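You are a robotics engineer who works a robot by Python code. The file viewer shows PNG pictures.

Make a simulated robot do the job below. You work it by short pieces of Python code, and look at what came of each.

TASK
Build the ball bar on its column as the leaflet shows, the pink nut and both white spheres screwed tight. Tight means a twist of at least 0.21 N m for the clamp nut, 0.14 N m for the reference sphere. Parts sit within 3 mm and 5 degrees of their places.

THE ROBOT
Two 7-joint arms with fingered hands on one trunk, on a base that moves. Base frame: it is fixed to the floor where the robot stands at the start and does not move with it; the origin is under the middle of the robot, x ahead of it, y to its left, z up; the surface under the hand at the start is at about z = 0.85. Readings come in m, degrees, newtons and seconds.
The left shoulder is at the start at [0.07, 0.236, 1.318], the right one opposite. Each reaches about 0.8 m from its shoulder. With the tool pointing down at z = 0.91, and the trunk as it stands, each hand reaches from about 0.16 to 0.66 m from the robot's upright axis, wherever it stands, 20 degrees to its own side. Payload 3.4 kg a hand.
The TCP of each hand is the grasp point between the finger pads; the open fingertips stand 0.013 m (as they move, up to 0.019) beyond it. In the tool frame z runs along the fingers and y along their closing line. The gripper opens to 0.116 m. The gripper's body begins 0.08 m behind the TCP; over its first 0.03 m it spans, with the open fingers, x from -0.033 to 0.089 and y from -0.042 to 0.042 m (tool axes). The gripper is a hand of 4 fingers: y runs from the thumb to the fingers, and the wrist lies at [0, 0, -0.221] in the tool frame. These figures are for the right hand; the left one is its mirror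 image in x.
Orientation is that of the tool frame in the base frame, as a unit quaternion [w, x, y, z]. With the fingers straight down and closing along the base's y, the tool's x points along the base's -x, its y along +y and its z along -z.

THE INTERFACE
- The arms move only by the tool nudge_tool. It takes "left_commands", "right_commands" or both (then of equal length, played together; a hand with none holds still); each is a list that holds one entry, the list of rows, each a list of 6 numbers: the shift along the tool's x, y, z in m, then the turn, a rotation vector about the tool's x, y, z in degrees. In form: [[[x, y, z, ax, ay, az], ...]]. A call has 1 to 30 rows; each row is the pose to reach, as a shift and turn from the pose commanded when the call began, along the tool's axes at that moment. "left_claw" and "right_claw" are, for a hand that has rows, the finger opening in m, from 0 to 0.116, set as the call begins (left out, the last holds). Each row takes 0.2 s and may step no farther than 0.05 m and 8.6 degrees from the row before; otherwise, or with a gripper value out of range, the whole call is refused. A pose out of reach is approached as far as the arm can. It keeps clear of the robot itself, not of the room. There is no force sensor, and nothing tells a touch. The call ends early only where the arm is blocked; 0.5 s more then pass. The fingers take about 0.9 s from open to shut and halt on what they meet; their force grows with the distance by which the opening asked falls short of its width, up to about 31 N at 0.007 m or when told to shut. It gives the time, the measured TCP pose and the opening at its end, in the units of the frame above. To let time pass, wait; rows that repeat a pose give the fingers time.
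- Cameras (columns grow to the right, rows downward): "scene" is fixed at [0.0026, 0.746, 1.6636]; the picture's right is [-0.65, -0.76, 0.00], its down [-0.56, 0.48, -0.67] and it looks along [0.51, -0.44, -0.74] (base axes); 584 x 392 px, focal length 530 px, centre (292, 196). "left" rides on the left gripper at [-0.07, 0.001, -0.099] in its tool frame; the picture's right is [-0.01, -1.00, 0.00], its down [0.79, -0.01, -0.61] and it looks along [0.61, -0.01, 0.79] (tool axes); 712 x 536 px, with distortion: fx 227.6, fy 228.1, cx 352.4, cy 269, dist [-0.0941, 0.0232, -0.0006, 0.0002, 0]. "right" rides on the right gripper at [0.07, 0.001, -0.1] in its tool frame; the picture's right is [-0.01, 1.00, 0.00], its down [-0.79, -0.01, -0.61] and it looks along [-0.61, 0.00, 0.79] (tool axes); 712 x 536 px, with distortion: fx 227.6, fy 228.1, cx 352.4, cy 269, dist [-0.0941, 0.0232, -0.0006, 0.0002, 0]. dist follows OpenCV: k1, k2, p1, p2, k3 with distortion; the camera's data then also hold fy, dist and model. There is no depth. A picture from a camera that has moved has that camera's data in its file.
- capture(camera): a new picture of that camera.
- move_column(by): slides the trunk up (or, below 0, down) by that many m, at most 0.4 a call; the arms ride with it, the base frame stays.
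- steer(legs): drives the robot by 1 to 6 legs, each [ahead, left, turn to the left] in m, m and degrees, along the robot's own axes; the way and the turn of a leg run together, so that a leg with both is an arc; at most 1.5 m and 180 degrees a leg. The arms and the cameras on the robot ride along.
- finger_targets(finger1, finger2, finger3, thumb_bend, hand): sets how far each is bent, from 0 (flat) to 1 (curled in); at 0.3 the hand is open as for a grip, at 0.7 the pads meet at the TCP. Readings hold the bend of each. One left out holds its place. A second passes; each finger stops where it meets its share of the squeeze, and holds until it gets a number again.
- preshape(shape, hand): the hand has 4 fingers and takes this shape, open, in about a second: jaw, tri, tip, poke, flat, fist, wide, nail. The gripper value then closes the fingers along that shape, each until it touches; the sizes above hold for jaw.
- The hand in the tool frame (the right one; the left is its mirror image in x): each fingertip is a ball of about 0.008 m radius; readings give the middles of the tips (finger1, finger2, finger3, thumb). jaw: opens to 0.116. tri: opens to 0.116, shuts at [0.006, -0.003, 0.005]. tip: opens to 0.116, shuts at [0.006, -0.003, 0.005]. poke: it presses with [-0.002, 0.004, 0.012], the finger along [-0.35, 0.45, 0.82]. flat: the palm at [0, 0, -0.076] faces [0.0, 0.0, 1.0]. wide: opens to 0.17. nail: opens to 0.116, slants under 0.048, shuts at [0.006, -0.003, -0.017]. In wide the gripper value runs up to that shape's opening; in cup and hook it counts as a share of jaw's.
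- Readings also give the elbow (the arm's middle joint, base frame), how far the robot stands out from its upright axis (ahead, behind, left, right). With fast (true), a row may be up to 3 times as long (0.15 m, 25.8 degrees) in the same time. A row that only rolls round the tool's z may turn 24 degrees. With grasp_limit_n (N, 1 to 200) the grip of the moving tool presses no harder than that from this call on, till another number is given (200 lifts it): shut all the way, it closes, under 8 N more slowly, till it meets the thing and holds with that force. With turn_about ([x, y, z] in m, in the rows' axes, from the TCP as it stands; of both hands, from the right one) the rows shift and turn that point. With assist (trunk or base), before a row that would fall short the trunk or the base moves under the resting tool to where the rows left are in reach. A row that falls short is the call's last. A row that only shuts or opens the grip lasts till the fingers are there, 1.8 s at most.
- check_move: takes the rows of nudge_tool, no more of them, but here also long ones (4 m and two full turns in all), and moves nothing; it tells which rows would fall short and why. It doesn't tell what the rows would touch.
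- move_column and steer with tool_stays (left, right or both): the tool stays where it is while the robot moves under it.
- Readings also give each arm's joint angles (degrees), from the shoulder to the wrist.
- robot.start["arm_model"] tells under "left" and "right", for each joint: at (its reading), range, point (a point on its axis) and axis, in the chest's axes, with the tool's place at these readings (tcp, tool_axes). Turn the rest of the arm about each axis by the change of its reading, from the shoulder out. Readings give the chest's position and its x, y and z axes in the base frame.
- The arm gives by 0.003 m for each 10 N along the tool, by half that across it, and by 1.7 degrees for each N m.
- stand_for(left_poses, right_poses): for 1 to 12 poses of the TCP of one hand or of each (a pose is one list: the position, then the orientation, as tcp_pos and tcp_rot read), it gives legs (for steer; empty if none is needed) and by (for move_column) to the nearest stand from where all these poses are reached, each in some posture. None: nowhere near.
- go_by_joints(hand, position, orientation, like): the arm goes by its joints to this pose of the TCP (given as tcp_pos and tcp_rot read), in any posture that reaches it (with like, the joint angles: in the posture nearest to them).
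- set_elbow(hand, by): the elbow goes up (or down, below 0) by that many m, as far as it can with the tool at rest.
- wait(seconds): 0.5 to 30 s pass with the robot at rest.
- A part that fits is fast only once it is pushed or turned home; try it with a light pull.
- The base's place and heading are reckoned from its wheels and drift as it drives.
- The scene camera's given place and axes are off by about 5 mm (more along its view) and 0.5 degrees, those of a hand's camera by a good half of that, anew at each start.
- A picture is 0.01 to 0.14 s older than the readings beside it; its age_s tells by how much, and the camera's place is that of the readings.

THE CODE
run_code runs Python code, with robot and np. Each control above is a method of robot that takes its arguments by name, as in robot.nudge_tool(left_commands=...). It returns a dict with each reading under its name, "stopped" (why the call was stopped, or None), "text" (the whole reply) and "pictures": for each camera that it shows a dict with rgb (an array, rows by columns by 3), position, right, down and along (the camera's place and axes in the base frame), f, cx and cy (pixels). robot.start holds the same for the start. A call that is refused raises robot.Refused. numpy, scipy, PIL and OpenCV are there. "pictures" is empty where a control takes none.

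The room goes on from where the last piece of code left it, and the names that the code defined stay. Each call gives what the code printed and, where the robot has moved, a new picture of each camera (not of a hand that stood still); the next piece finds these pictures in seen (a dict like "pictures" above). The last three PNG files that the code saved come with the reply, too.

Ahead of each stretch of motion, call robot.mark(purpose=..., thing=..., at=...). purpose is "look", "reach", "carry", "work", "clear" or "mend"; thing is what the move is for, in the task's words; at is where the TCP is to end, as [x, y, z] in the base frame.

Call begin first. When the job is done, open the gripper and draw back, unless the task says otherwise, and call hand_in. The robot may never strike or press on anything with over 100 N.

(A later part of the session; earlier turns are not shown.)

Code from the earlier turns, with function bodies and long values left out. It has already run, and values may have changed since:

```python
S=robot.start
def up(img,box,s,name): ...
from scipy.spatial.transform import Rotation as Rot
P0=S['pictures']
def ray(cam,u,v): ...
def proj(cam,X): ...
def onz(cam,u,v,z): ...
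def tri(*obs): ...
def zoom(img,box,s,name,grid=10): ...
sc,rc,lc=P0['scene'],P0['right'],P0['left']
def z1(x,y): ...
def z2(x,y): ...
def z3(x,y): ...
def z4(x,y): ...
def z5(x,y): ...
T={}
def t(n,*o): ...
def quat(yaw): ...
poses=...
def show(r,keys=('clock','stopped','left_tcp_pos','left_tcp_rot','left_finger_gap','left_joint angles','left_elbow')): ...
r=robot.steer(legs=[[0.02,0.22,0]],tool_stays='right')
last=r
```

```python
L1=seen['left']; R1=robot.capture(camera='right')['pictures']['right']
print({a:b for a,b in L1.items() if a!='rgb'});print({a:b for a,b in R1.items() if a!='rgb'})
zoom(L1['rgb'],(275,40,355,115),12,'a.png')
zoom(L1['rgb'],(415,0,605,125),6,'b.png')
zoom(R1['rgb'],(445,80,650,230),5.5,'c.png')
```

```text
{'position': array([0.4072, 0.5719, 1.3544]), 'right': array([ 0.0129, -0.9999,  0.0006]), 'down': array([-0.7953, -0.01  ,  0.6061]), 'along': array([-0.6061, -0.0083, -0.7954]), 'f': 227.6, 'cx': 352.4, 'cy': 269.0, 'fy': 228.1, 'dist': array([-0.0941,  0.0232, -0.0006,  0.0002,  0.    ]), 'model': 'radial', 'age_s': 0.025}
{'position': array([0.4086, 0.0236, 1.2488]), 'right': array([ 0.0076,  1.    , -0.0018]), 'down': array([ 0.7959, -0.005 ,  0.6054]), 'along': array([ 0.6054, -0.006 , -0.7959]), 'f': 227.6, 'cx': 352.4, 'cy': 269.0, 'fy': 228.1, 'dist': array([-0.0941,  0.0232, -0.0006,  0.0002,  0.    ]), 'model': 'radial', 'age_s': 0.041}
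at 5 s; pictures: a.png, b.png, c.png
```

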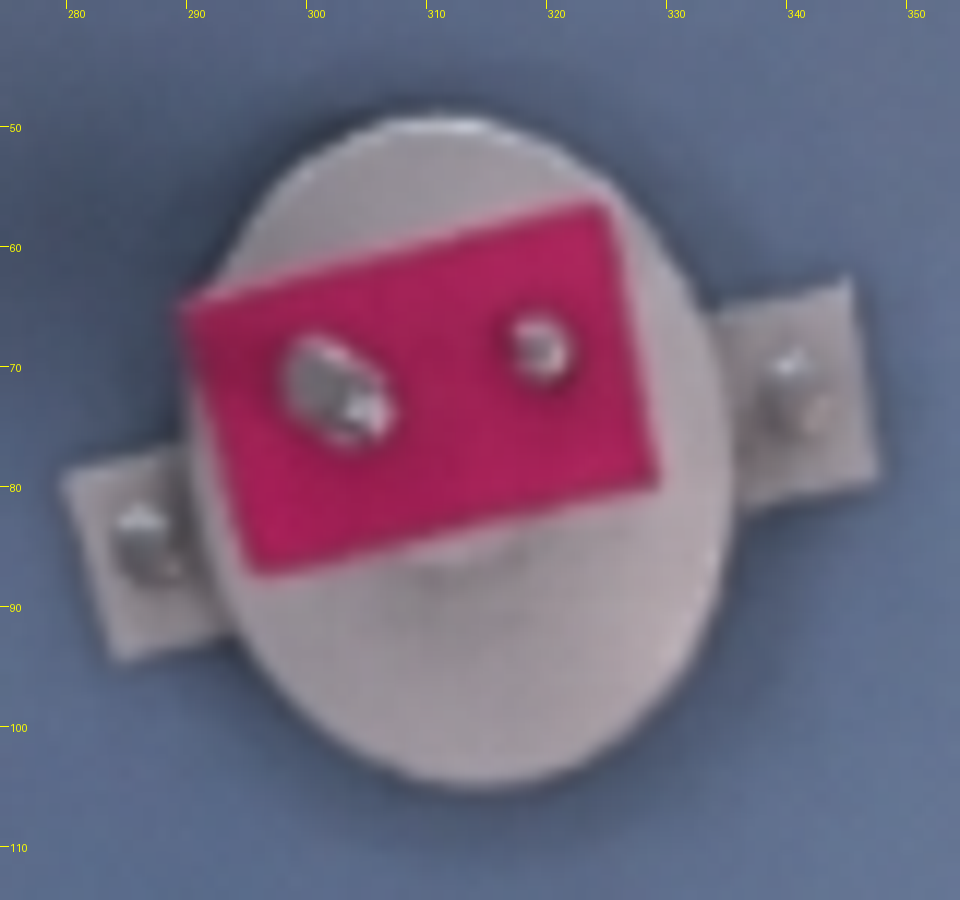

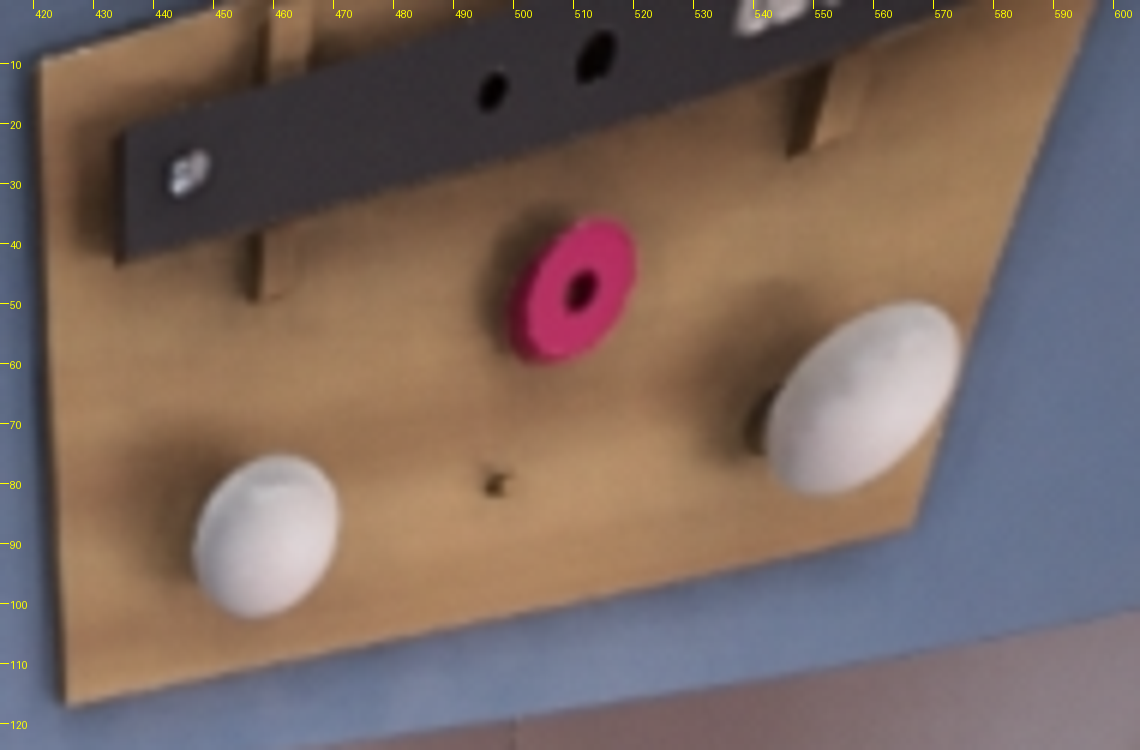

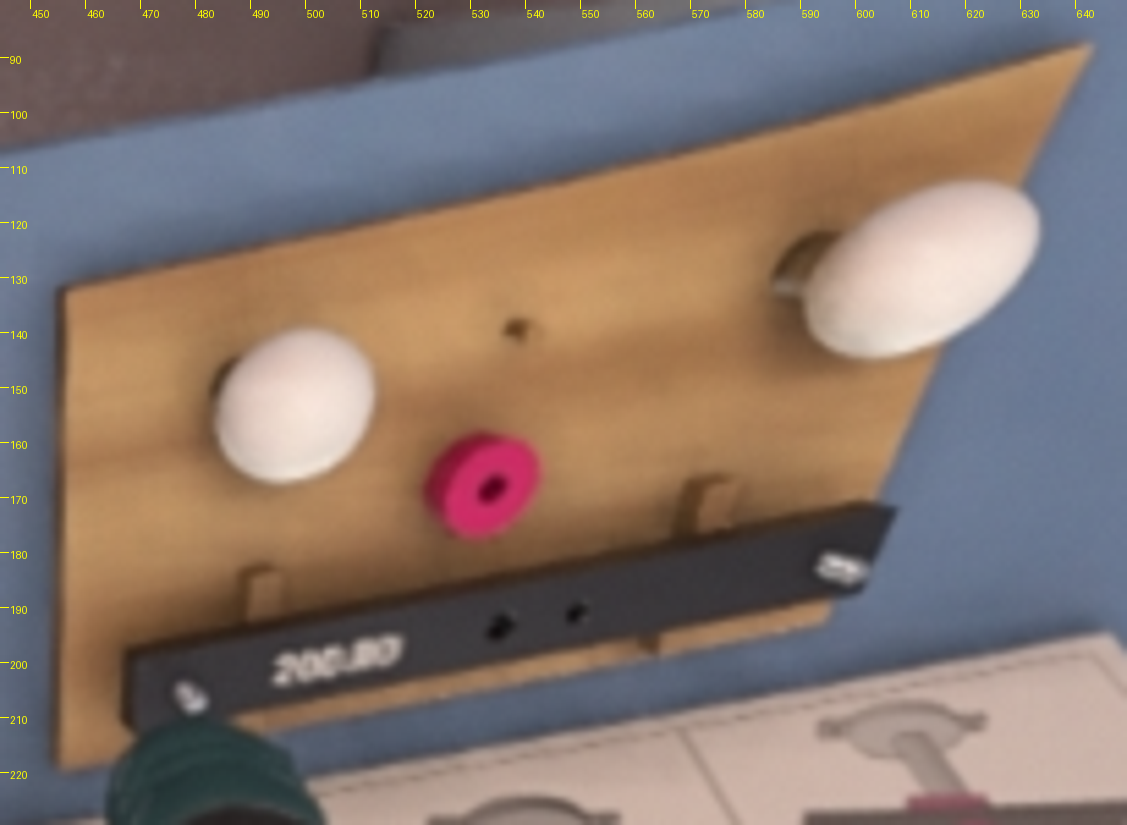

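```python
from scipy.optimize import least_squares
PICS={'s0':('scene',sc,0),'r0':('right',rc,0),'l0':('left',lc,0),'l1':('left',L1,1),'r1':('right',R1,1)}
OBS=[]
def ob(pic,box,s,**pts):
    for n,(x,y) in pts.items(): OBS.append((pic,n,box[0]+x/s-.5,box[1]+y/s-.5))
ob('s0',(215,170),7,hb=(438,318),hs=(383,373),nut=(580,383),sR=(851,257),sL=(497,636),c1=(487,915),c2=(1042,287),c3=(622,55),c4=(41,610),peg=(678,507),bLn=(203,616),bLf=(130,568),bRn=(715,103))
ob('r0',(445,80),5.5,hb=(496,626),hs=(571,610),nut=(487,487),sR=(289,402),sL=(912,266),c1=(1087,40),c2=(59,287),c3=(55,768),c4=(822,620),peg=(512,328),bLn=(892,508),bLf=(857,590),bRn=(133,657))
ob('r1',(445,80),5.5,hb=(501,628),hs=(576,612),nut=(492,489),sR=(295,405),sL=(918,269),c1=(1093,43),c2=(65,290),c3=(60,770),c4=(827,622),peg=(517,330),bLn=(898,510),bLf=(862,592),bRn=(138,659))
ob('l0',(270,0),6,nut=(656,158),sR=(957,270),sL=(360,427),c1=(243,622),c2=(1103,407),peg=(640,368),bLn=(168,148))
ob('l1',(415,0),6,hb=(596,57),hs=(493,91),nut=(582,290),sR=(862,399),sL=(267,537),c1=(66,706),c2=(915,527),c4=(41,60),peg=(495,485),bLn=(123,262),bLf=(125,131))
ob('s0',(120,290),10,st=(280,225),pt=(425,175),a1=(428,113),a2=(548,212),a3=(296,455),a4=(162,350),t1=(655,315),t2=(750,395),t3=(188,935),t4=(88,840))
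ob('l0',(120,20),9,st=(135,308),pt=(368,298),a1=(412,172),a2=(520,405),a3=(243,497),a4=(107,262),t1=(890,282),t2=(948,437),t3=(424,597))
ob('l1',(275,40),12,st=(312,375),pt=(538,348),a1=(604,200),a2=(660,485),a3=(253,580),a4=(178,308),t1=(850,278),t2=(880,478),t3=(114,663),t4=(60,472))
def corr(cam,d,e=None,dr=None):
    R=np.array([cam['right'],cam['down'],cam['along']],float).T
    U,_,Vt=np.linalg.svd(R);R=U@Vt
    p=np.array(cam['position'])+R@d[:3]; R=R@Rot.from_rotvec(d[3:]).as_matrix()
    if e is not None: p=p+e[:3]; R=Rot.from_rotvec(e[3:]).as_matrix()@R
    if dr is not None:
        Q=Rot.from_rotvec([0,0,dr[2]]).as_matrix(); p=Q@p+[dr[0],dr[1],0]; R=Q@R
    c=dict(cam); c.update(position=p,right=R[:,0],down=R[:,1],along=R[:,2]); return c
SAMEZ=[['c1','c2','c3','c4'],['a1','a2','a3','a4'],['t1','t2','t3','t4'],['hb','hs','bLn','bLf','bRn'],['sR','sL']]
W={}
def BA(verbose=True,extra=None):
    global CAL,PTS,CP
    pics=list(PICS); names=sorted({o[1] for o in OBS if sum(1 for p in OBS if p[1]==o[1])>1})
    obs=[o for o in OBS if o[1] in names]
    X0=[tri(*[(PICS[o[0]][1],o[2],o[3]) for o in obs if o[1]==n])[0] for n in names]
    cn=['scene','right','left']; npz=len(pics)
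    def unpack(x):
        cal={c:x[6*i:6*i+6] for i,c in enumerate(cn)}; dr=x[18:21]; e=x[21:21+6*npz].reshape(-1,6); X=x[21+6*npz:].reshape(-1,3)
        cp={p:corr(PICS[p][1],cal[PICS[p][0]],e[i],dr if PICS[p][2]==0 else None) for i,p in enumerate(pics)}
        return cal,dr,e,dict(zip(names,X)),cp
    byp={p:[o for o in obs if o[0]==p] for p in pics}
    def f(x):
        cal,dr,e,X,cp=unpack(x); r=[]
        for p in pics:
            if byp[p]:
                w=np.array([W.get((p,o[1]),0.5) for o in byp[p]])[:,None]
                r.append(((np.atleast_2d(proj(cp[p],[X[o[1]] for o in byp[p]]))-np.array([o[2:] for o in byp[p]]))/w).ravel())
        r.append(cal['scene']/np.r_[.005,.005,.008,[np.radians(.5)]*3])
        for c in cn[1:]: r.append(cal[c]/np.r_[.003,.003,.004,[np.radians(.3)]*3])
        r.append(dr/[.003,.003,.004]); r.append((e/np.r_[[.0005]*3,[.0012]*3]).ravel())
        for g in SAMEZ:
            z=np.array([X[n][2] for n in g if n in X]); 
            if len(z): r.append((z-z.mean())/.0003)
        if extra: r.append(np.array(extra(X)))
        return np.concatenate(r)
    s=least_squares(f,np.r_[np.zeros(21+6*npz),np.ravel(X0)],x_scale=1e-3,loss='soft_l1',f_scale=2)
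    CAL,dr,e,PTS,CP=unpack(s.x)
    C=np.linalg.inv(s.jac.T@s.jac); sd=np.sqrt(np.diag(C))
    if verbose:
        print('cost',s.cost,'drift',dr)
        for i,c in enumerate(cn): print(c,CAL[c][:3]*1000,np.degrees(CAL[c][3:]),'sd',sd[6*i:6*i+3]*1000,np.degrees(sd[6*i+3:6*i+6]))
        for i,n in enumerate(names):
            res=max(np.linalg.norm(proj(CP[o[0]],PTS[n])-o[2:]) for o in obs if o[1]==n)
            print(n,PTS[n],np.round(sd[21+6*npz+3*i:][:3]*1000,1),round(res,1))
BA()
```

```text
cost 22.6259572479086 drift [-0.0017 -0.0015  0.0018]
scene [ 0.9677 -1.9444  8.9217] [-0.0481 -0.0661 -0.3607] sd [3.7531 3.8379 4.7293] [0.2283 0.2301 0.2403]
right [-0.4042 -0.4845  4.1785] [ 0.3924 -0.2083 -0.146 ] sd [2.571  2.5519 3.2503] [0.2659 0.2345 0.194 ]
left [-1.5349  2.9851 -1.5467] [-0.0028 -0.3179 -0.0126] sd [2.4215 2.873  2.6905] [0.2389 0.1674 0.1791]
a1 [0.4622 0.6143 0.9413] [3.  2.8 3.7] 0.5
a2 [0.4357 0.6095 0.9414] [3.  2.7 3.7] 1.0
a3 [0.4254 0.6601 0.9414] [3.  2.9 3.7] 0.7
a4 [0.4522 0.666  0.9414] [3.  2.9 3.7] 0.3
bLf [0.5156 0.4492 0.8729] [3.1 2.5 4. ] 0.2
bLn [0.4908 0.4434 0.8728] [3.  2.5 4. ] 0.9
bRn [0.5429 0.2197 0.8729] [3.2 2.5 4. ] 0.2
c1 [0.3858 0.435  0.8508] [3.  2.4 4.1] 0.3
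c2 [0.4441 0.1809 0.8508] [3.  2.5 4.1] 0.4
c3 [0.5905 0.2145 0.8509] [3.4 2.6 4.1] 0.2
c4 [0.5325 0.4685 0.851 ] [3.2 2.6 4.1] 0.5
hb [0.5297 0.3344 0.873 ] [3.1 2.4 4. ] 0.3
hs [0.5242 0.3575 0.8729] [3.1 2.4 4. ] 0.2
nut [0.4898 0.3164 0.8688] [3.  2.4 4. ] 0.1
peg [0.4491 0.3164 0.8532] [3.  2.4 4.1] 0.4
pt [0.4475 0.6221 0.9502] [3.  2.8 3.7] 0.2
sL [0.4308 0.3943 0.8844] [2.9 2.4 3.9] 0.5
sR [0.467  0.2378 0.8845] [3.  2.4 3.9] 0.5
st [0.4434 0.6456 0.9672] [2.9 2.8 3.7] 0.1
t1 [0.4655 0.5886 0.8443] [3.2 2.8 4.2] 0.6
t2 [0.4421 0.5843 0.8443] [3.1 2.8 4.2] 0.2
t3 [0.4193 0.703  0.8444] [3.2 3.2 4.2] 0.2
t4 [0.4438 0.7077 0.8443] [3.3 3.2 4.2] 0.1
at 5 s; pictures: none, as the robot has not moved
```

```python
def Ryaw(yaw):
    c,s=np.cos(np.radians(yaw)),np.sin(np.radians(yaw))
    return np.array([[c,s,0],[s,-c,0],[0,0,-1.]]).T
def q2R(q): return Rot.from_quat([*q[1:],q[0]]).as_matrix()
def yaw_of(R): return np.degrees(np.arctan2(R[1,0],R[0,0]))
CMD={'p':np.array(last['left_tcp_pos']),'yaw':179.9}
def mkrows(wps):
    R0=Ryaw(CMD['yaw']); rows=[]
    for w in wps:
        rows.append([*map(float,R0.T@(np.array(w[:3])-CMD['p'])),0.,0.,float(-(w[3]-CMD['yaw']))])
    return rows
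def path(pts,vs=0.04,va=8.0,ease=True):
    """pts: [x,y,z,yaw] way points from the commanded pose; rounded corners, eased ends"""
    P=np.array([[*CMD['p'],CMD['yaw']]]+[list(p) for p in pts],float)
    vs=np.broadcast_to(vs,len(pts))
    L=np.maximum(np.linalg.norm(np.diff(P[:,:3],axis=0),axis=1)/vs,abs(np.diff(P[:,3]))/va); L=np.maximum(L,1e-6)
    s=np.r_[0,np.cumsum(L)]; tot=s[-1]
    n=int(np.ceil(tot+(1 if ease else 0)-1e-6)); n=max(n,1)
    w=np.ones(n)
    if ease and n>=3: w[0]=w[-1]=.5
    t=np.cumsum(w)/w.sum()*tot
    return np.stack([np.interp(t,s,P[:,i]) for i in range(4)],1)
HIST=[]
def play(wps,claw=None,quiet=False,**kw):
    global last
    wps=np.array(wps,float)
    for i in range(0,len(wps),30):
        ch=wps[i:i+30]; a=dict(left_commands=[mkrows(ch)],**kw)
        if claw is not None and i==0: a['left_claw']=float(claw)
        r=robot.nudge_tool(**a); last=r
        CMD['p']=ch[-1,:3].copy(); CMD['yaw']=float(ch[-1,3])
        R=q2R(r['left_tcp_rot']); dp=np.array(r['left_tcp_pos'])-CMD['p']; dy=(yaw_of(R)-CMD['yaw']+180)%360-180
        HIST.append((r['clock'],CMD['p'].copy(),CMD['yaw'],dp,dy,r['left_finger_gap']))
        if not quiet or r['stopped']:
            print('t',r['clock'],'stop',r['stopped'],'cmd',CMD['p'],round(CMD['yaw'],1),'dev mm',np.round(dp*1000,1),'dyaw',round(dy,2),'tilt',np.round(np.degrees(R[:2,2]),2),'gap',r['left_finger_gap'],'q',r['left_joint angles'])
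        if r['stopped']: print(r['text']); break
    return r
def chk(wps):
    wps=np.array(wps,float); print(robot.check_move(left_commands=[mkrows(wps)])['text'])
u=PTS['bLn']-PTS['bRn']; u[2]=0; u/=np.linalg.norm(u); yb=np.degrees(np.arctan2(u[1],u[0])); print(yb)
g=PTS['hb']+0.028*u
w=path([[g[0],g[1],1.0,yb],[g[0],g[1],0.93,yb]],vs=[0.04,0.03]); print(len(w))
chk(w)
chk([w[len(w)//2],w[-1],[g[0],g[1],0.873,yb],[g[0]-.03,g[1]+.05,1.0,yb+40],[.45,.55,1.0,yb+130],[.449,.618,.95,281.5]])
```

```text
103.11457354208869
13
left hand would fall short: row 9, 10, 11, 12, 13 (row 9: joint 1, 2 at its end (1 is at the shoulder); short by 0.004 m and 1.0 degrees; another posture of the arm reaches the last pose; with assist the robot looks for a place from which the rows are in reach)
left fingertips at the last pose, as now bent (base frame): [[0.592, 0.359, 0.925], [0.583, 0.396, 0.925], [0.455, 0.365, 0.925], [0.464, 0.328, 0.925]]
left hand would fall short: row 2, 3, 4 (row 2: joint 1, 2 at its end (1 is at the shoulder); short by 0.095 m and 14.0 degrees; another posture of the arm reaches the last pose; with assist the robot looks for a place from which the rows are in reach)
left fingertips at the last pose, as now bent (base frame): [[0.38, 0.623, 0.945], [0.387, 0.586, 0.945], [0.517, 0.613, 0.945], [0.509, 0.65, 0.945]]
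at 5 s; pictures: scene
```

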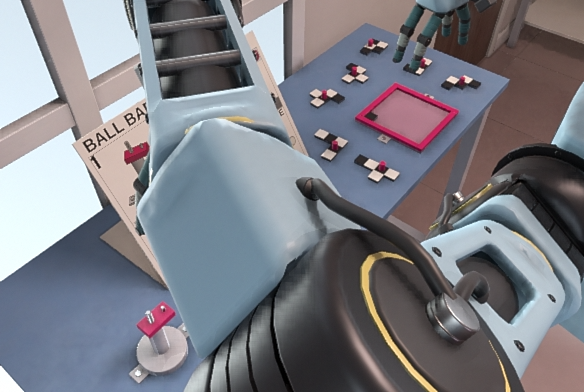

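```python
AM=S['arm_model']['left']
def fk(q,chest=None):
    cp=np.array(last['chest position']) if chest is None else chest
    R=np.eye(3);p=np.zeros(3); pts=[]
    for i in range(7):
        a=np.array(AM['axis'][i]);a/=np.linalg.norm(a);o=np.array(AM['point'][i])
        pts.append(R@o+p+cp)
        Ri=Rot.from_rotvec(a*np.radians(q[i]-AM['at'][i])).as_matrix()
        p=p+R@(o-Ri@o); R=R@Ri
    return R@np.array(AM['tcp'])+p+cp, R@np.array(AM['tool_axes']).T, np.array(pts)
rng=np.array(AM['range'])
def ik(p,yaw,like,wl=1e-4):
    def f(q):
        a,R,_=fk(q); return np.r_[(a-p)*10,Rot.from_matrix(R@Ryaw(yaw).T).as_rotvec(),wl*(q-like)]
    s=least_squares(f,np.clip(like,rng[:,0]+1,rng[:,1]-1),bounds=(rng[:,0],rng[:,1])); return s.x,np.abs(s.fun[:6]).max()
print(fk(last['left_joint angles'])[0])
for like in ([70,20,-60,70,-60,80,-100],[60,25,-50,70,-50,80,-100],[90,20,-85,70,-85,90,-100]):
    print(like)
    for p,y in (([g[0],g[1],.96],103),([g[0],g[1],.873],103),([.449,.618,.95],281.5),([.423,.744,.99],281.5),([.467,.238,.885],281.5)):
        q,e=ik(np.array(p),y,np.array(like,float)); print(p,np.round(q),round(e,4),fk(q)[2][3])
```

```text
[0.3335 0.5702 1.2566]
[70, 20, -60, 70, -60, 80, -100]
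[np.float64(0.5233425583271897), np.float64(0.3616626565937079), 0.96] [  71.   33.  -89.   85. -105.   80. -115.] 0.0 [0.3197 0.5802 1.2425]
[np.float64(0.5233425583271897), np.float64(0.3616626565937079), 0.873] [  65.   28.  -94.   73. -107.   69. -118.] 0.0 [0.3185 0.5559 1.2098]
[0.449, 0.618, 0.95] [  52.   74.  -71.   98. -103.   73.   35.] 0.0001 [0.1732 0.7094 1.2638]
[0.423, 0.744, 0.99] [ 56.  86. -73.  88. -92.  73.  13.] 0.0001 [0.1318 0.7246 1.2998]
[0.467, 0.238, 0.885] [  46.   12.  -70.   78. -133.   88.   70.] 0.0001 [0.291  0.4851 1.1364]
[60, 25, -50, 70, -50, 80, -100]
[np.float64(0.5233425583271897), np.float64(0.3616626565937079), 0.96] [  68.   33.  -84.   85. -108.   82. -115.] 0.0 [0.3159 0.5796 1.231 ]
[np.float64(0.5233425583271897), np.float64(0.3616626565937079), 0.873] [  62.   28.  -89.   73. -110.   71. -119.] 0.0 [0.3139 0.5562 1.2007]
[0.449, 0.618, 0.95] [  43.   73.  -60.   98. -105.   76.   35.] 0.0001 [0.169  0.7079 1.2519]
[0.423, 0.744, 0.99] [ 47.  85. -63.  88. -92.  74.  13.] 0.0001 [0.1309 0.7245 1.2965]
[0.467, 0.238, 0.885] [  43.   11.  -66.   78. -137.   90.   68.] 0.0001 [0.2844 0.4811 1.1287]
[90, 20, -85, 70, -85, 90, -100]
[np.float64(0.5233425583271897), np.float64(0.3616626565937079), 0.96] [  78.   33.  -97.   85.  -99.   75. -114.] 0.0 [0.326  0.5792 1.2632]
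[np.float64(0.5233425583271897), np.float64(0.3616626565937079), 0.873] [  69.   27. -101.   73. -102.   66. -117.] 0.0 [0.3258 0.554  1.2246]
[0.449, 0.618, 0.95] [ 72.  75. -95.  98. -98.  69.  36.] 0.0001 [0.182  0.7101 1.2862]
[0.423, 0.744, 0.99] [ 78.  86. -96.  88. -90.  72.  13.] 0.0001 [0.1339 0.7247 1.3062]
[0.467, 0.238, 0.885] [  52.   14.  -78.   78. -127.   84.   73.] 0.0001 [0.3051 0.4918 1.1548]
at 5 s; pictures: none, as the robot has not moved
```

```python
q0=np.array(last['left_joint angles'])
q1,_=ik(np.array([g[0]-.01,g[1],1.02]),103,np.array([75,30,-85,90,-100,80,-115.])); print(q1)
nrm=np.array([.979,.204,0])
for s in np.linspace(0,1,11):
    p,R,pts=fk(q0+(q1-q0)*s); d=(p-[.540,.582,0])@nrm
    print(round(s,1),p,'tool z',R[:,2],'gap to leaflet',round((p[2]-.845)*.51-d,3),'elbow',pts[3])
```

```text
[  76.9224   36.7384  -86.5295   92.0822 -100.4797   86.0214 -111.6156]
0.0 [0.3335 0.5702 1.2566] tool z [ 0.0049  0.0024 -1.    ] gap to leaflet 0.414 elbow [0.0471 0.6769 1.4744]
0.1 [0.3522 0.5851 1.238 ] tool z [ 0.0458 -0.1032 -0.9936] gap to leaflet 0.384 elbow [0.0525 0.7006 1.4351]
0.2 [0.3721 0.5908 1.212 ] tool z [ 0.0661 -0.1938 -0.9788] gap to leaflet 0.35 elbow [0.0661 0.7171 1.3954]
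0.3 [0.3933 0.5855 1.1814] tool z [ 0.0657 -0.2664 -0.9616] gap to leaflet 0.314 elbow [0.0873 0.7261 1.3575]
0.4 [0.4151 0.5688 1.1491] tool z [ 0.047  -0.3172 -0.9472] gap to leaflet 0.28 elbow [0.1151 0.7275 1.3236]
0.5 [0.4364 0.542  1.1177] tool z [ 0.0151 -0.342  -0.9396] gap to leaflet 0.249 elbow [0.1479 0.7212 1.2956]
0.6 [0.4559 0.5076 1.0893] tool z [-0.0222 -0.3365 -0.9414] gap to leaflet 0.222 elbow [0.1839 0.7076 1.2746]
0.7 [0.4726 0.4689 1.0649] tool z [-0.0543 -0.298  -0.953 ] gap to leaflet 0.201 elbow [0.221  0.6874 1.2614]
0.8 [0.4869 0.4298 1.0449] tool z [-0.0691 -0.2262 -0.9717] gap to leaflet 0.185 elbow [0.2571 0.6612 1.2562]
0.9 [0.4998 0.3933 1.0297] tool z [-0.0543 -0.1243 -0.9908] gap to leaflet 0.172 elbow [0.2901 0.6299 1.2586]
1.0 [0.5133 0.3617 1.02  ] tool z [-0.  0. -1.] gap to leaflet 0.16 elbow [0.3183 0.5946 1.2677]
at 5 s; pictures: none, as the robot has not moved
```

```python
tgt=np.array([g[0],g[1],0.98])
q1,_=ik(tgt,103.1,np.array([75,30,-85,90,-100,80,-115.]))
robot.mark(purpose='reach',thing='ball bar',at=[float(g[0]),float(g[1]),0.873])
r=robot.go_by_joints(hand='left',position=[float(x) for x in tgt],orientation=[float(x) for x in quat(103.1)],like=[float(x) for x in q1]); last=r
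CMD={'p':tgt.copy(),'yaw':103.1}
show(r); print(tgt,yaw_of(q2R(r['left_tcp_rot'])))
```

```text
clock 8.8
stopped None
left_tcp_pos [0.5236, 0.3608, 0.9807]
left_tcp_rot [-0.001, 0.622, 0.783, 0.002]
left_finger_gap 0.1156
left_joint angles [73.9, 34.4, -88.4, 87.6, -103.3, 82.0, -113.0]
left_elbow [0.3189, 0.5861, 1.2522]
[0.5233 0.3617 0.98  ] 103.07432515066486
at 9 s; pictures: scene, left
```

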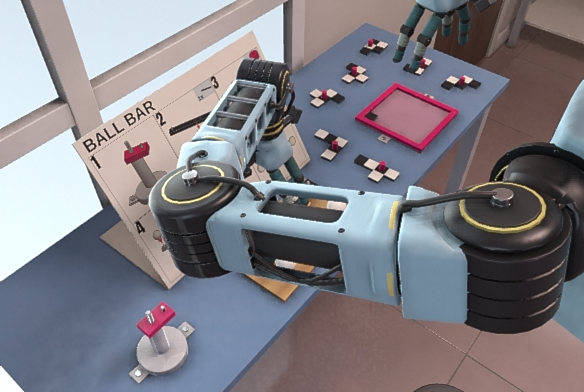

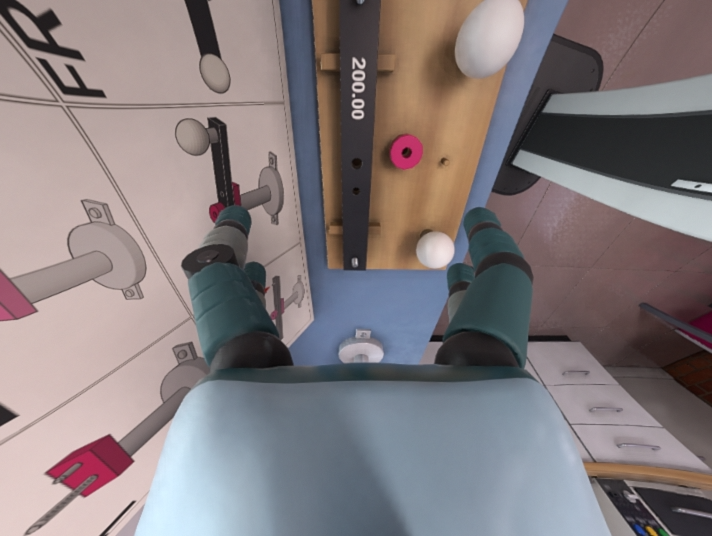

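```python
L2=seen['left']; print({a:b for a,b in L2.items() if a!='rgb'})
zoom(L2['rgb'],(315,125,475,285),7,'a.png')
zoom(L2['rgb'],(305,0,545,130),5,'b.png')
zoom(L2['rgb'],(325,315,400,375),10,'c.png')
```

```text
{'position': array([0.5405, 0.2927, 1.0787]), 'right': array([-0.9721, -0.2347, -0.001 ]), 'down': array([-0.1867,  0.7708,  0.6092]), 'along': array([-0.1423,  0.5923, -0.7931]), 'f': 227.6, 'cx': 352.4, 'cy': 269.0, 'fy': 228.1, 'dist': array([-0.0941,  0.0232, -0.0006,  0.0002,  0.    ]), 'model': 'radial', 'age_s': 0.021}
at 9 s; pictures: a.png, b.png, c.png
```

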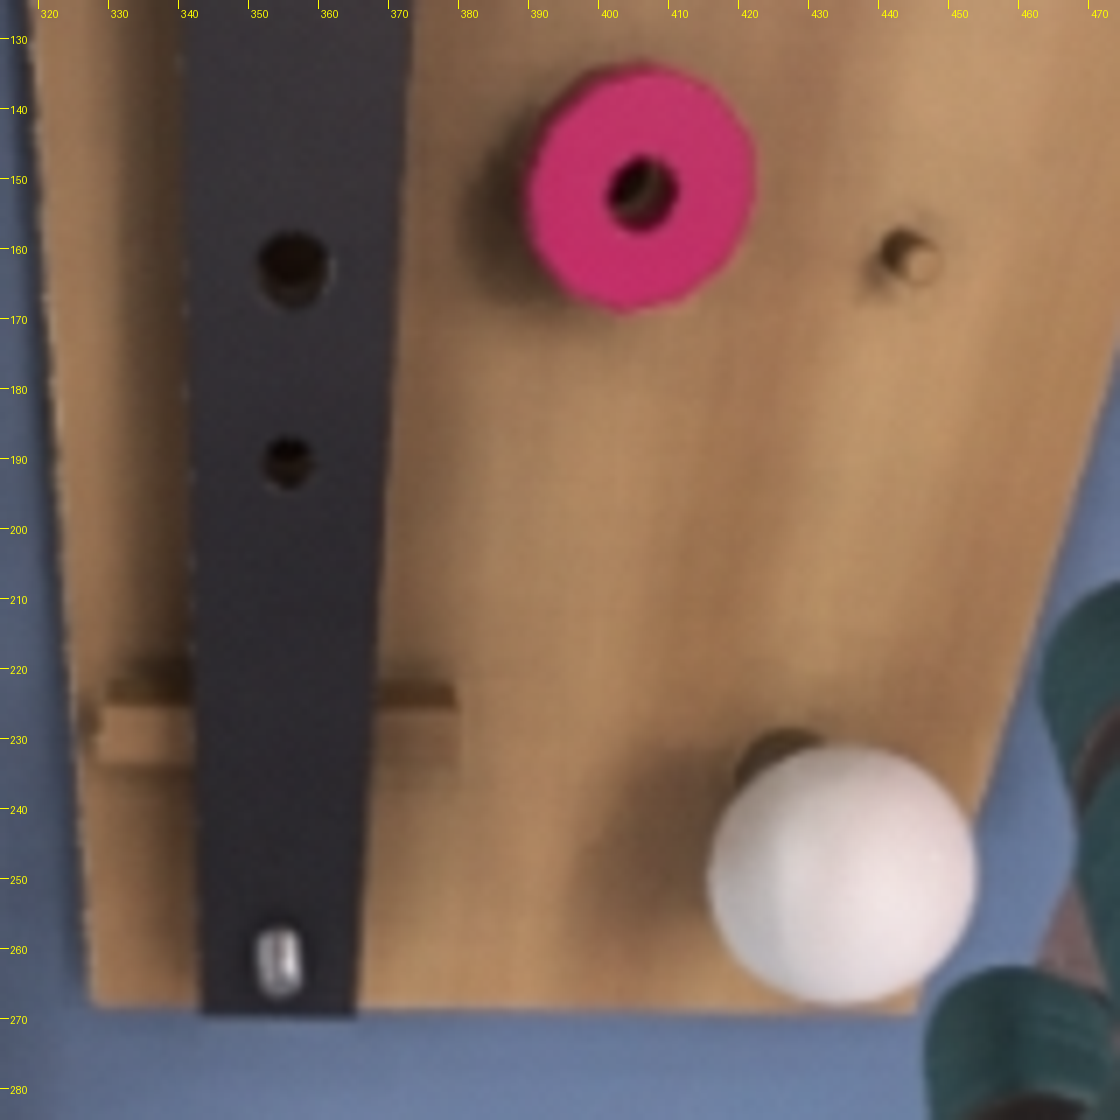

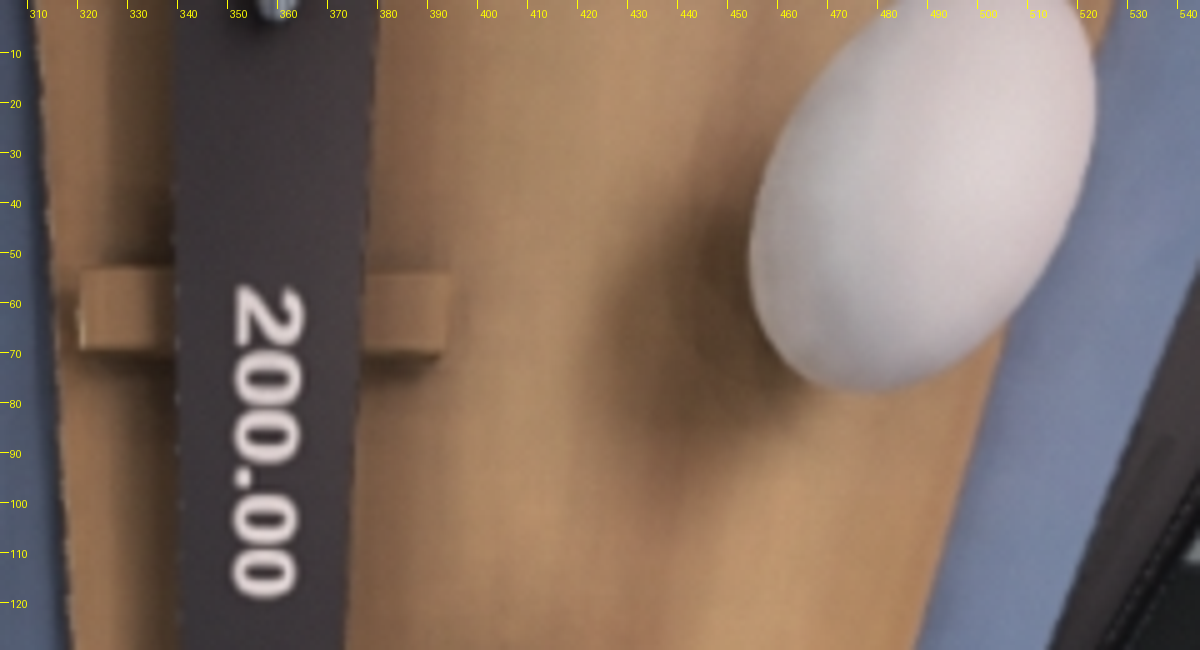

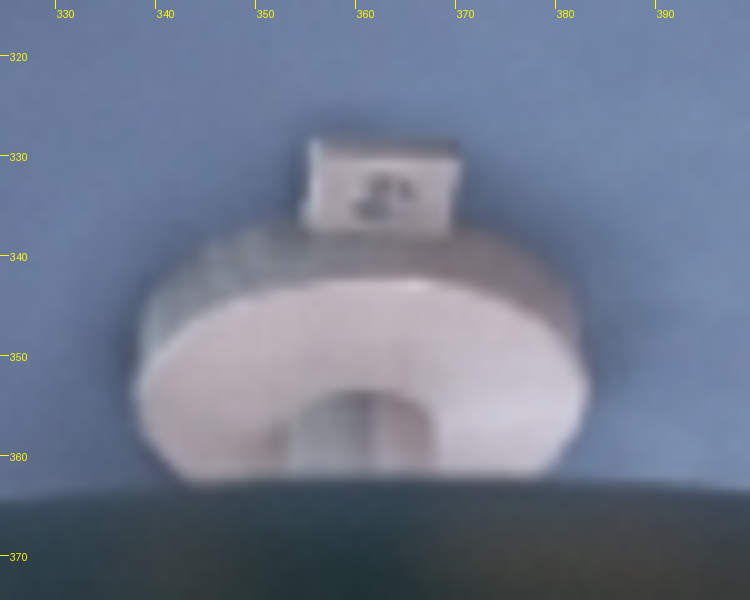

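```python
PICS['l2']=('left',L2,1)
ob('l2',(315,125),7,hb=(294,270),hs=(289,463),nut=(642,193),sL=(842,873),c4=(92,1004),c1=(916,1013),bLf=(201,1016),bLn=(357,1018))
ob('l2',(325,315),10,t1=(310,155),t2=(461,158))
BA()
for n,pp in dict(hbL=(259,270),hbR=(330,270),hsL=(264,463),hsR=(315,463),barL=(189,270),barR=(400,270)).items():
    print(n,onz(CP['l2'],315+pp[0]/7-.5,125+pp[1]/7-.5,PTS['hb'][2]))
for n,pp in dict(nL=(527,200),nR=(756,185),nhL=(607,193),nhR=(678,193)).items():
    print(n,onz(CP['l2'],315+pp[0]/7-.5,125+pp[1]/7-.5,PTS['nut'][2]))
o,d1=ray(CP['l2'],315+708/7-.5,125+873/7-.5);o,d2=ray(CP['l2'],315+977/7-.5,125+873/7-.5)
print('sphere dia',2*np.linalg.norm(PTS['sL']-o)*np.sin(np.arccos(d1@d2)/2))
```

```text
cost 28.292382964678065 drift [-0.0018 -0.001   0.0015]
scene [ 0.4988 -2.3191 10.7904] [ 0.0114 -0.1501 -0.2797] sd [3.5399 3.7657 3.689 ] [0.213  0.2198 0.2229]
right [ 1.6538 -0.1458  5.0036] [ 0.2392 -0.0961 -0.0628] sd [1.5628 2.1242 2.8152] [0.2194 0.2148 0.1849]
left [-2.5056  2.5719 -2.2057] [ 0.141  -0.3317 -0.0268] sd [1.5778 1.9583 2.3627] [0.1822 0.1547 0.162 ]
a1 [0.4637 0.6151 0.9435] [1.4 1.8 3.2] 0.5
a2 [0.4373 0.6103 0.9435] [1.4 1.8 3.2] 1.0
a3 [0.4271 0.6608 0.9436] [1.5 1.9 3.2] 0.7
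a4 [0.4538 0.6666 0.9435] [1.5 2.  3.2] 0.3
bLf [0.5171 0.4508 0.8754] [1.4 1.4 3.3] 0.3
bLn [0.4923 0.445  0.8753] [1.3 1.4 3.3] 1.1
bRn [0.544  0.2219 0.8753] [1.6 1.2 3.3] 0.2
c1 [0.3878 0.4365 0.853 ] [1.1 1.3 3.4] 0.4
c2 [0.4457 0.1833 0.8531] [1.2 1.1 3.4] 0.5
c3 [0.5915 0.2168 0.8532] [1.8 1.4 3.4] 0.3
c4 [0.534  0.4699 0.8533] [1.5 1.5 3.4] 0.6
hb [0.5307 0.3362 0.8755] [1.4 1.2 3.3] 0.4
hs [0.5254 0.3594 0.8754] [1.4 1.2 3.3] 0.3
nut [0.4912 0.3181 0.8711] [1.2 1.1 3.3] 0.2
peg [0.4507 0.3183 0.8554] [1.2 1.1 3.4] 0.4
pt [0.449  0.6228 0.9523] [1.4 1.8 3.3] 0.2
sL [0.4325 0.3958 0.8863] [1.1 1.2 3.3] 0.9
sR [0.4685 0.24   0.8864] [1.2 1.1 3.3] 0.5
st [0.4449 0.6463 0.9693] [1.4 1.9 3.3] 0.1
t1 [0.4675 0.5897 0.8468] [1.6 1.8 3.5] 0.6
t2 [0.4438 0.5853 0.8468] [1.5 1.8 3.5] 0.2
t3 [0.4212 0.7036 0.8468] [1.7 2.2 3.5] 0.2
t4 [0.4456 0.7083 0.8468] [1.8 2.2 3.5] 0.1
hbL [0.5345 0.3372 0.8755]
hbR [0.5261 0.3351 0.8755]
hsL [0.5283 0.3603 0.8755]
hsR [0.5219 0.3588 0.8755]
barL [0.5428 0.3392 0.8755]
barR [0.5178 0.3331 0.8755]
nL [0.5044 0.3223 0.8711]
nR [0.4778 0.3136 0.8711]
nhL [0.4952 0.3191 0.8711]
nhR [0.4868 0.3169 0.8711]
sphere dia 0.037878962824494496
at 9 s; pictures: none, as the robot has not moved
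```

```python
u=PTS['bLn']-PTS['bRn']; u[2]=0; u/=np.linalg.norm(u); yb=np.degrees(np.arctan2(u[1],u[0])); print(yb)
al=(PTS['nut']-PTS['hb'])@u; print(al)
g=PTS['hb']+al*u
r=play(path([[g[0],g[1],0.93,yb],[g[0],g[1],0.905,yb]],vs=0.018),claw=0.038)
print(r['left_fingertips'],r['left_bend'])
```

```text
103.02798311687827
-0.008643424424160384
t 10.5 stop None cmd [0.5327 0.3277 0.905 ] 103.0 dev mm [ 0.  -0.5 -0.3] dyaw 0.05 tilt [0.05 0.25] gap 0.0362 q [67.7, 23.7, -91.6, 73.3, -107.2, 74.4, -114.7]
[[-0.0192, 0.0257, 0.0048], [0.0196, 0.0264, 0.0051], [0.019, -0.0257, 0.0048], [-0.0188, -0.0259, 0.0044]] [0.58, 0.58, 0.58, 0.58]
at 11 s; pictures: scene, left
```

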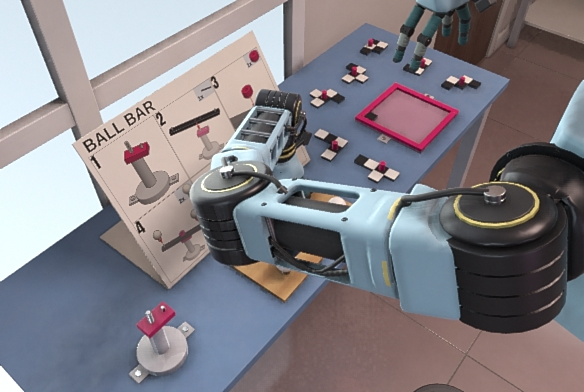

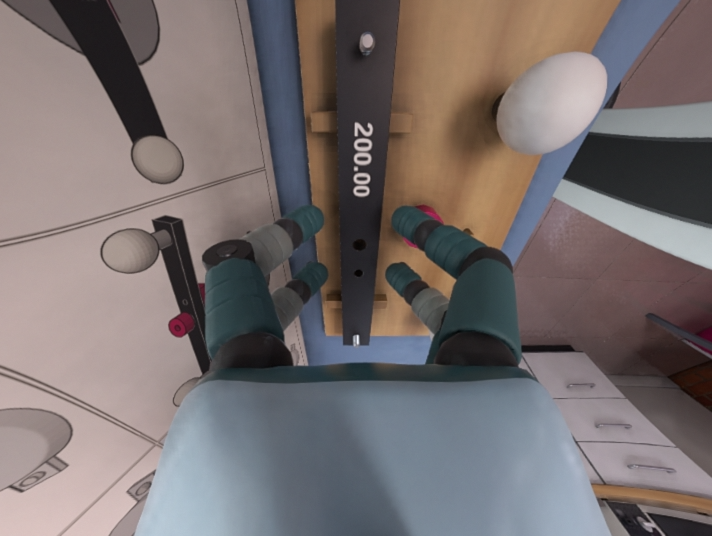

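```python
L3=seen['left']; print({a:b for a,b in L3.items() if a!='rgb'})
zoom(L3['rgb'],(280,190,450,360),6.5,'a.png')
zoom(L3['rgb'],(300,20,420,140),8,'b.png')
zoom(L3['rgb'],(480,40,620,170),7,'c.png')
```

```text
{'position': array([0.5504, 0.258 , 1.0032]), 'right': array([-0.9716, -0.2366, -0.0008]), 'down': array([-0.188 ,  0.7702,  0.6095]), 'along': array([-0.1436,  0.5923, -0.7928]), 'f': 227.6, 'cx': 352.4, 'cy': 269.0, 'fy': 228.1, 'dist': array([-0.0941,  0.0232, -0.0006,  0.0002,  0.    ]), 'model': 'radial', 'age_s': 0.023}
at 11 s; pictures: a.png, b.png, c.png
```

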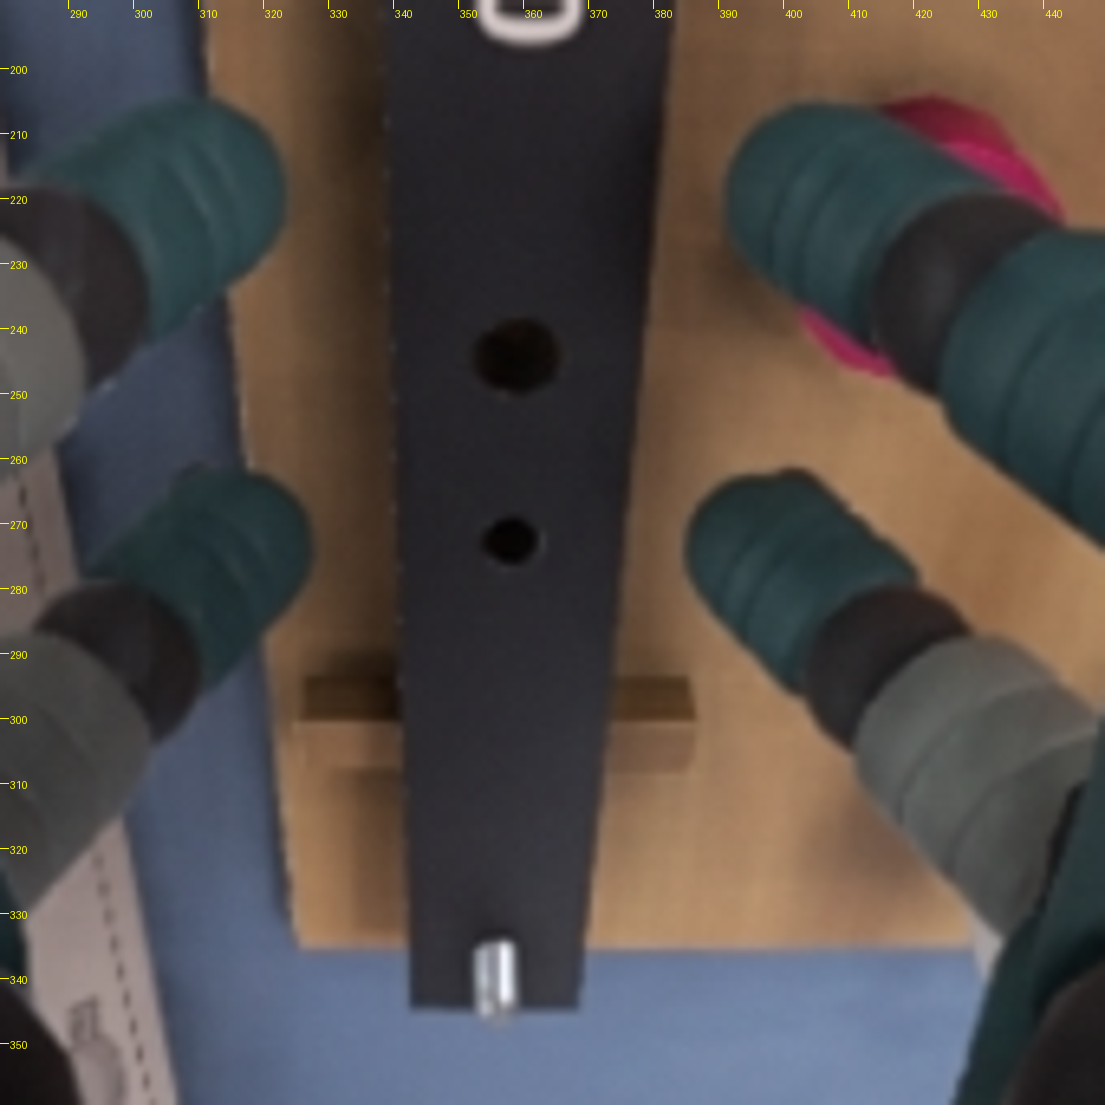

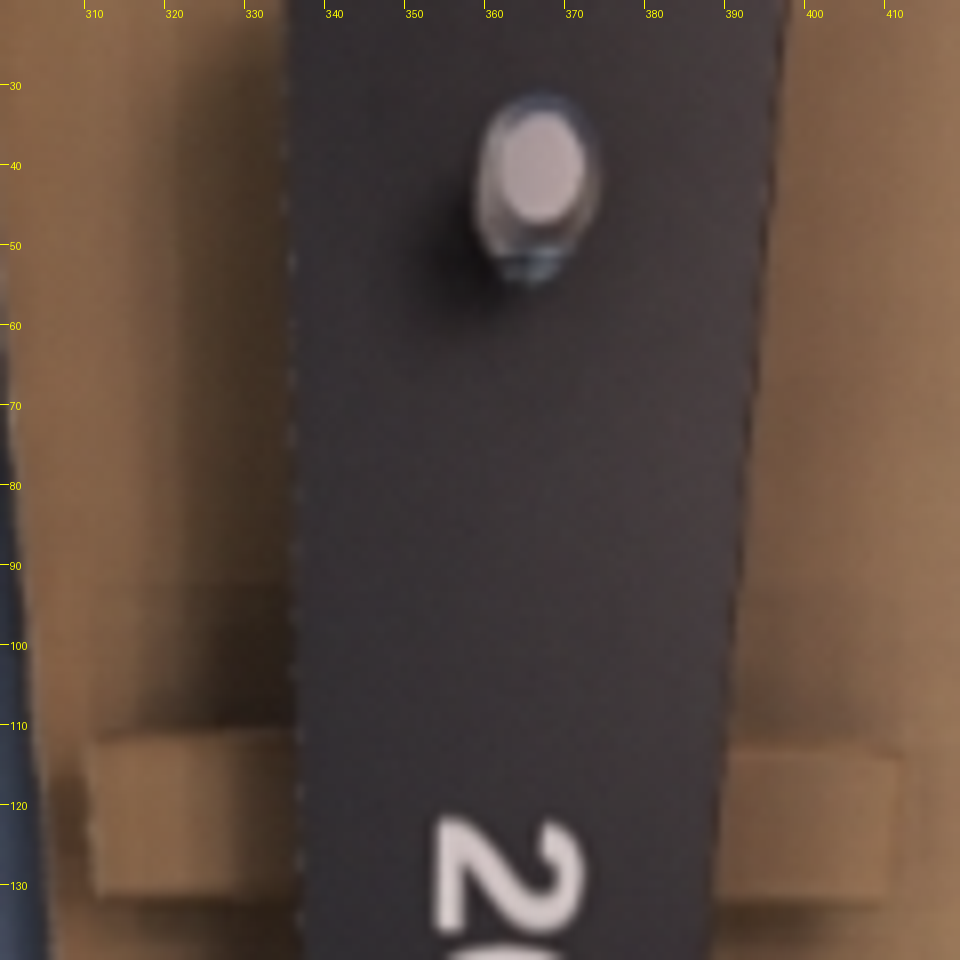

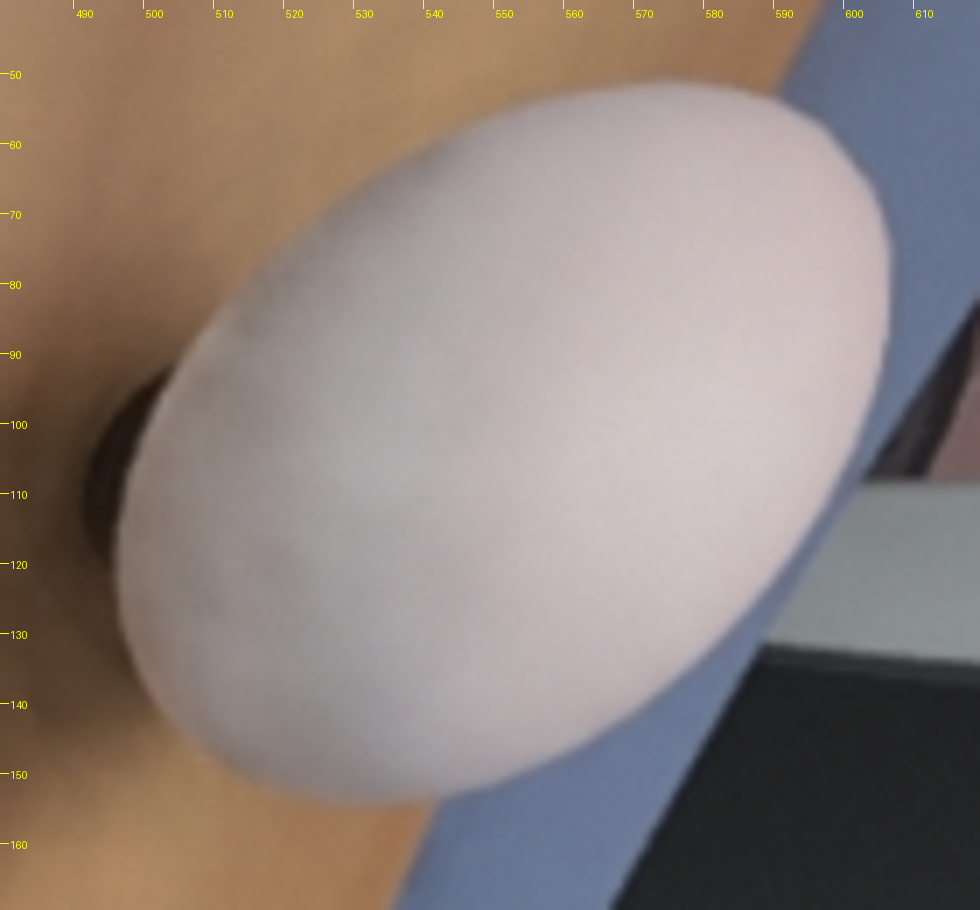

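```python
def camR(c): return np.array([c['right'],c['down'],c['along']],float).T
for c,p,R in ((lc,S['left_tcp_pos'],q2R(S['left_tcp_rot'])),(L1,[0.3359,0.5726,1.255],q2R([-0.001,-0.001,1,0])),(L2,[0.5236,0.3608,0.9807],q2R([-0.001,0.622,0.783,0.002])),(L3,last['left_tcp_pos'],q2R(last['left_tcp_rot'])),(L2,tgt,Ryaw(103.1)),(L3,CMD['p'],Ryaw(CMD['yaw']))):
    print(R.T@(c['position']-np.array(p)),(R.T@camR(c)).T.ravel())
c2=robot.capture(camera='left'); print(c2['text'][:600]); print({a:b for a,b in c2['pictures']['left'].items() if a!='rgb'})
```

```text
[-0.0715 -0.0006 -0.098 ] [-0.0094 -0.9999 -0.0005  0.7951 -0.0072 -0.6064  0.6064 -0.0061  0.7951]
[-0.0711 -0.0008 -0.0995] [-0.0109 -0.9999 -0.0006  0.7965 -0.0084 -0.6045  0.6045 -0.0071  0.7966]
[-0.0698  0.0012 -0.0983] [-0.0087 -1.     -0.0009  0.7955 -0.0063 -0.606   0.6059 -0.0061  0.7956]
[-0.071   0.0018 -0.0988] [-0.0107 -0.9999 -0.0011  0.7952 -0.0078 -0.6063  0.6062 -0.0074  0.7953]
[-0.0711  0.0011 -0.0987] [-0.0083 -1.      0.001   0.7931 -0.0071 -0.6092  0.6091 -0.0044  0.7931]
[-0.0719  0.0016 -0.0982] [-0.0115 -0.9999  0.0008  0.7928 -0.0095 -0.6095  0.6094 -0.0064  0.7928]
taken
{'position': array([0.5504, 0.258 , 1.0032]), 'right': array([-0.9716, -0.2366, -0.0008]), 'down': array([-0.188 ,  0.7702,  0.6095]), 'along': array([-0.1436,  0.5923, -0.7928]), 'f': 227.6, 'cx': 352.4, 'cy': 269.0, 'fy': 228.1, 'dist': array([-0.0941,  0.0232, -0.0006,  0.0002,  0.    ]), 'model': 'radial', 'age_s': 0.023}
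at 11 s; pictures: none, as the robot has not moved
```

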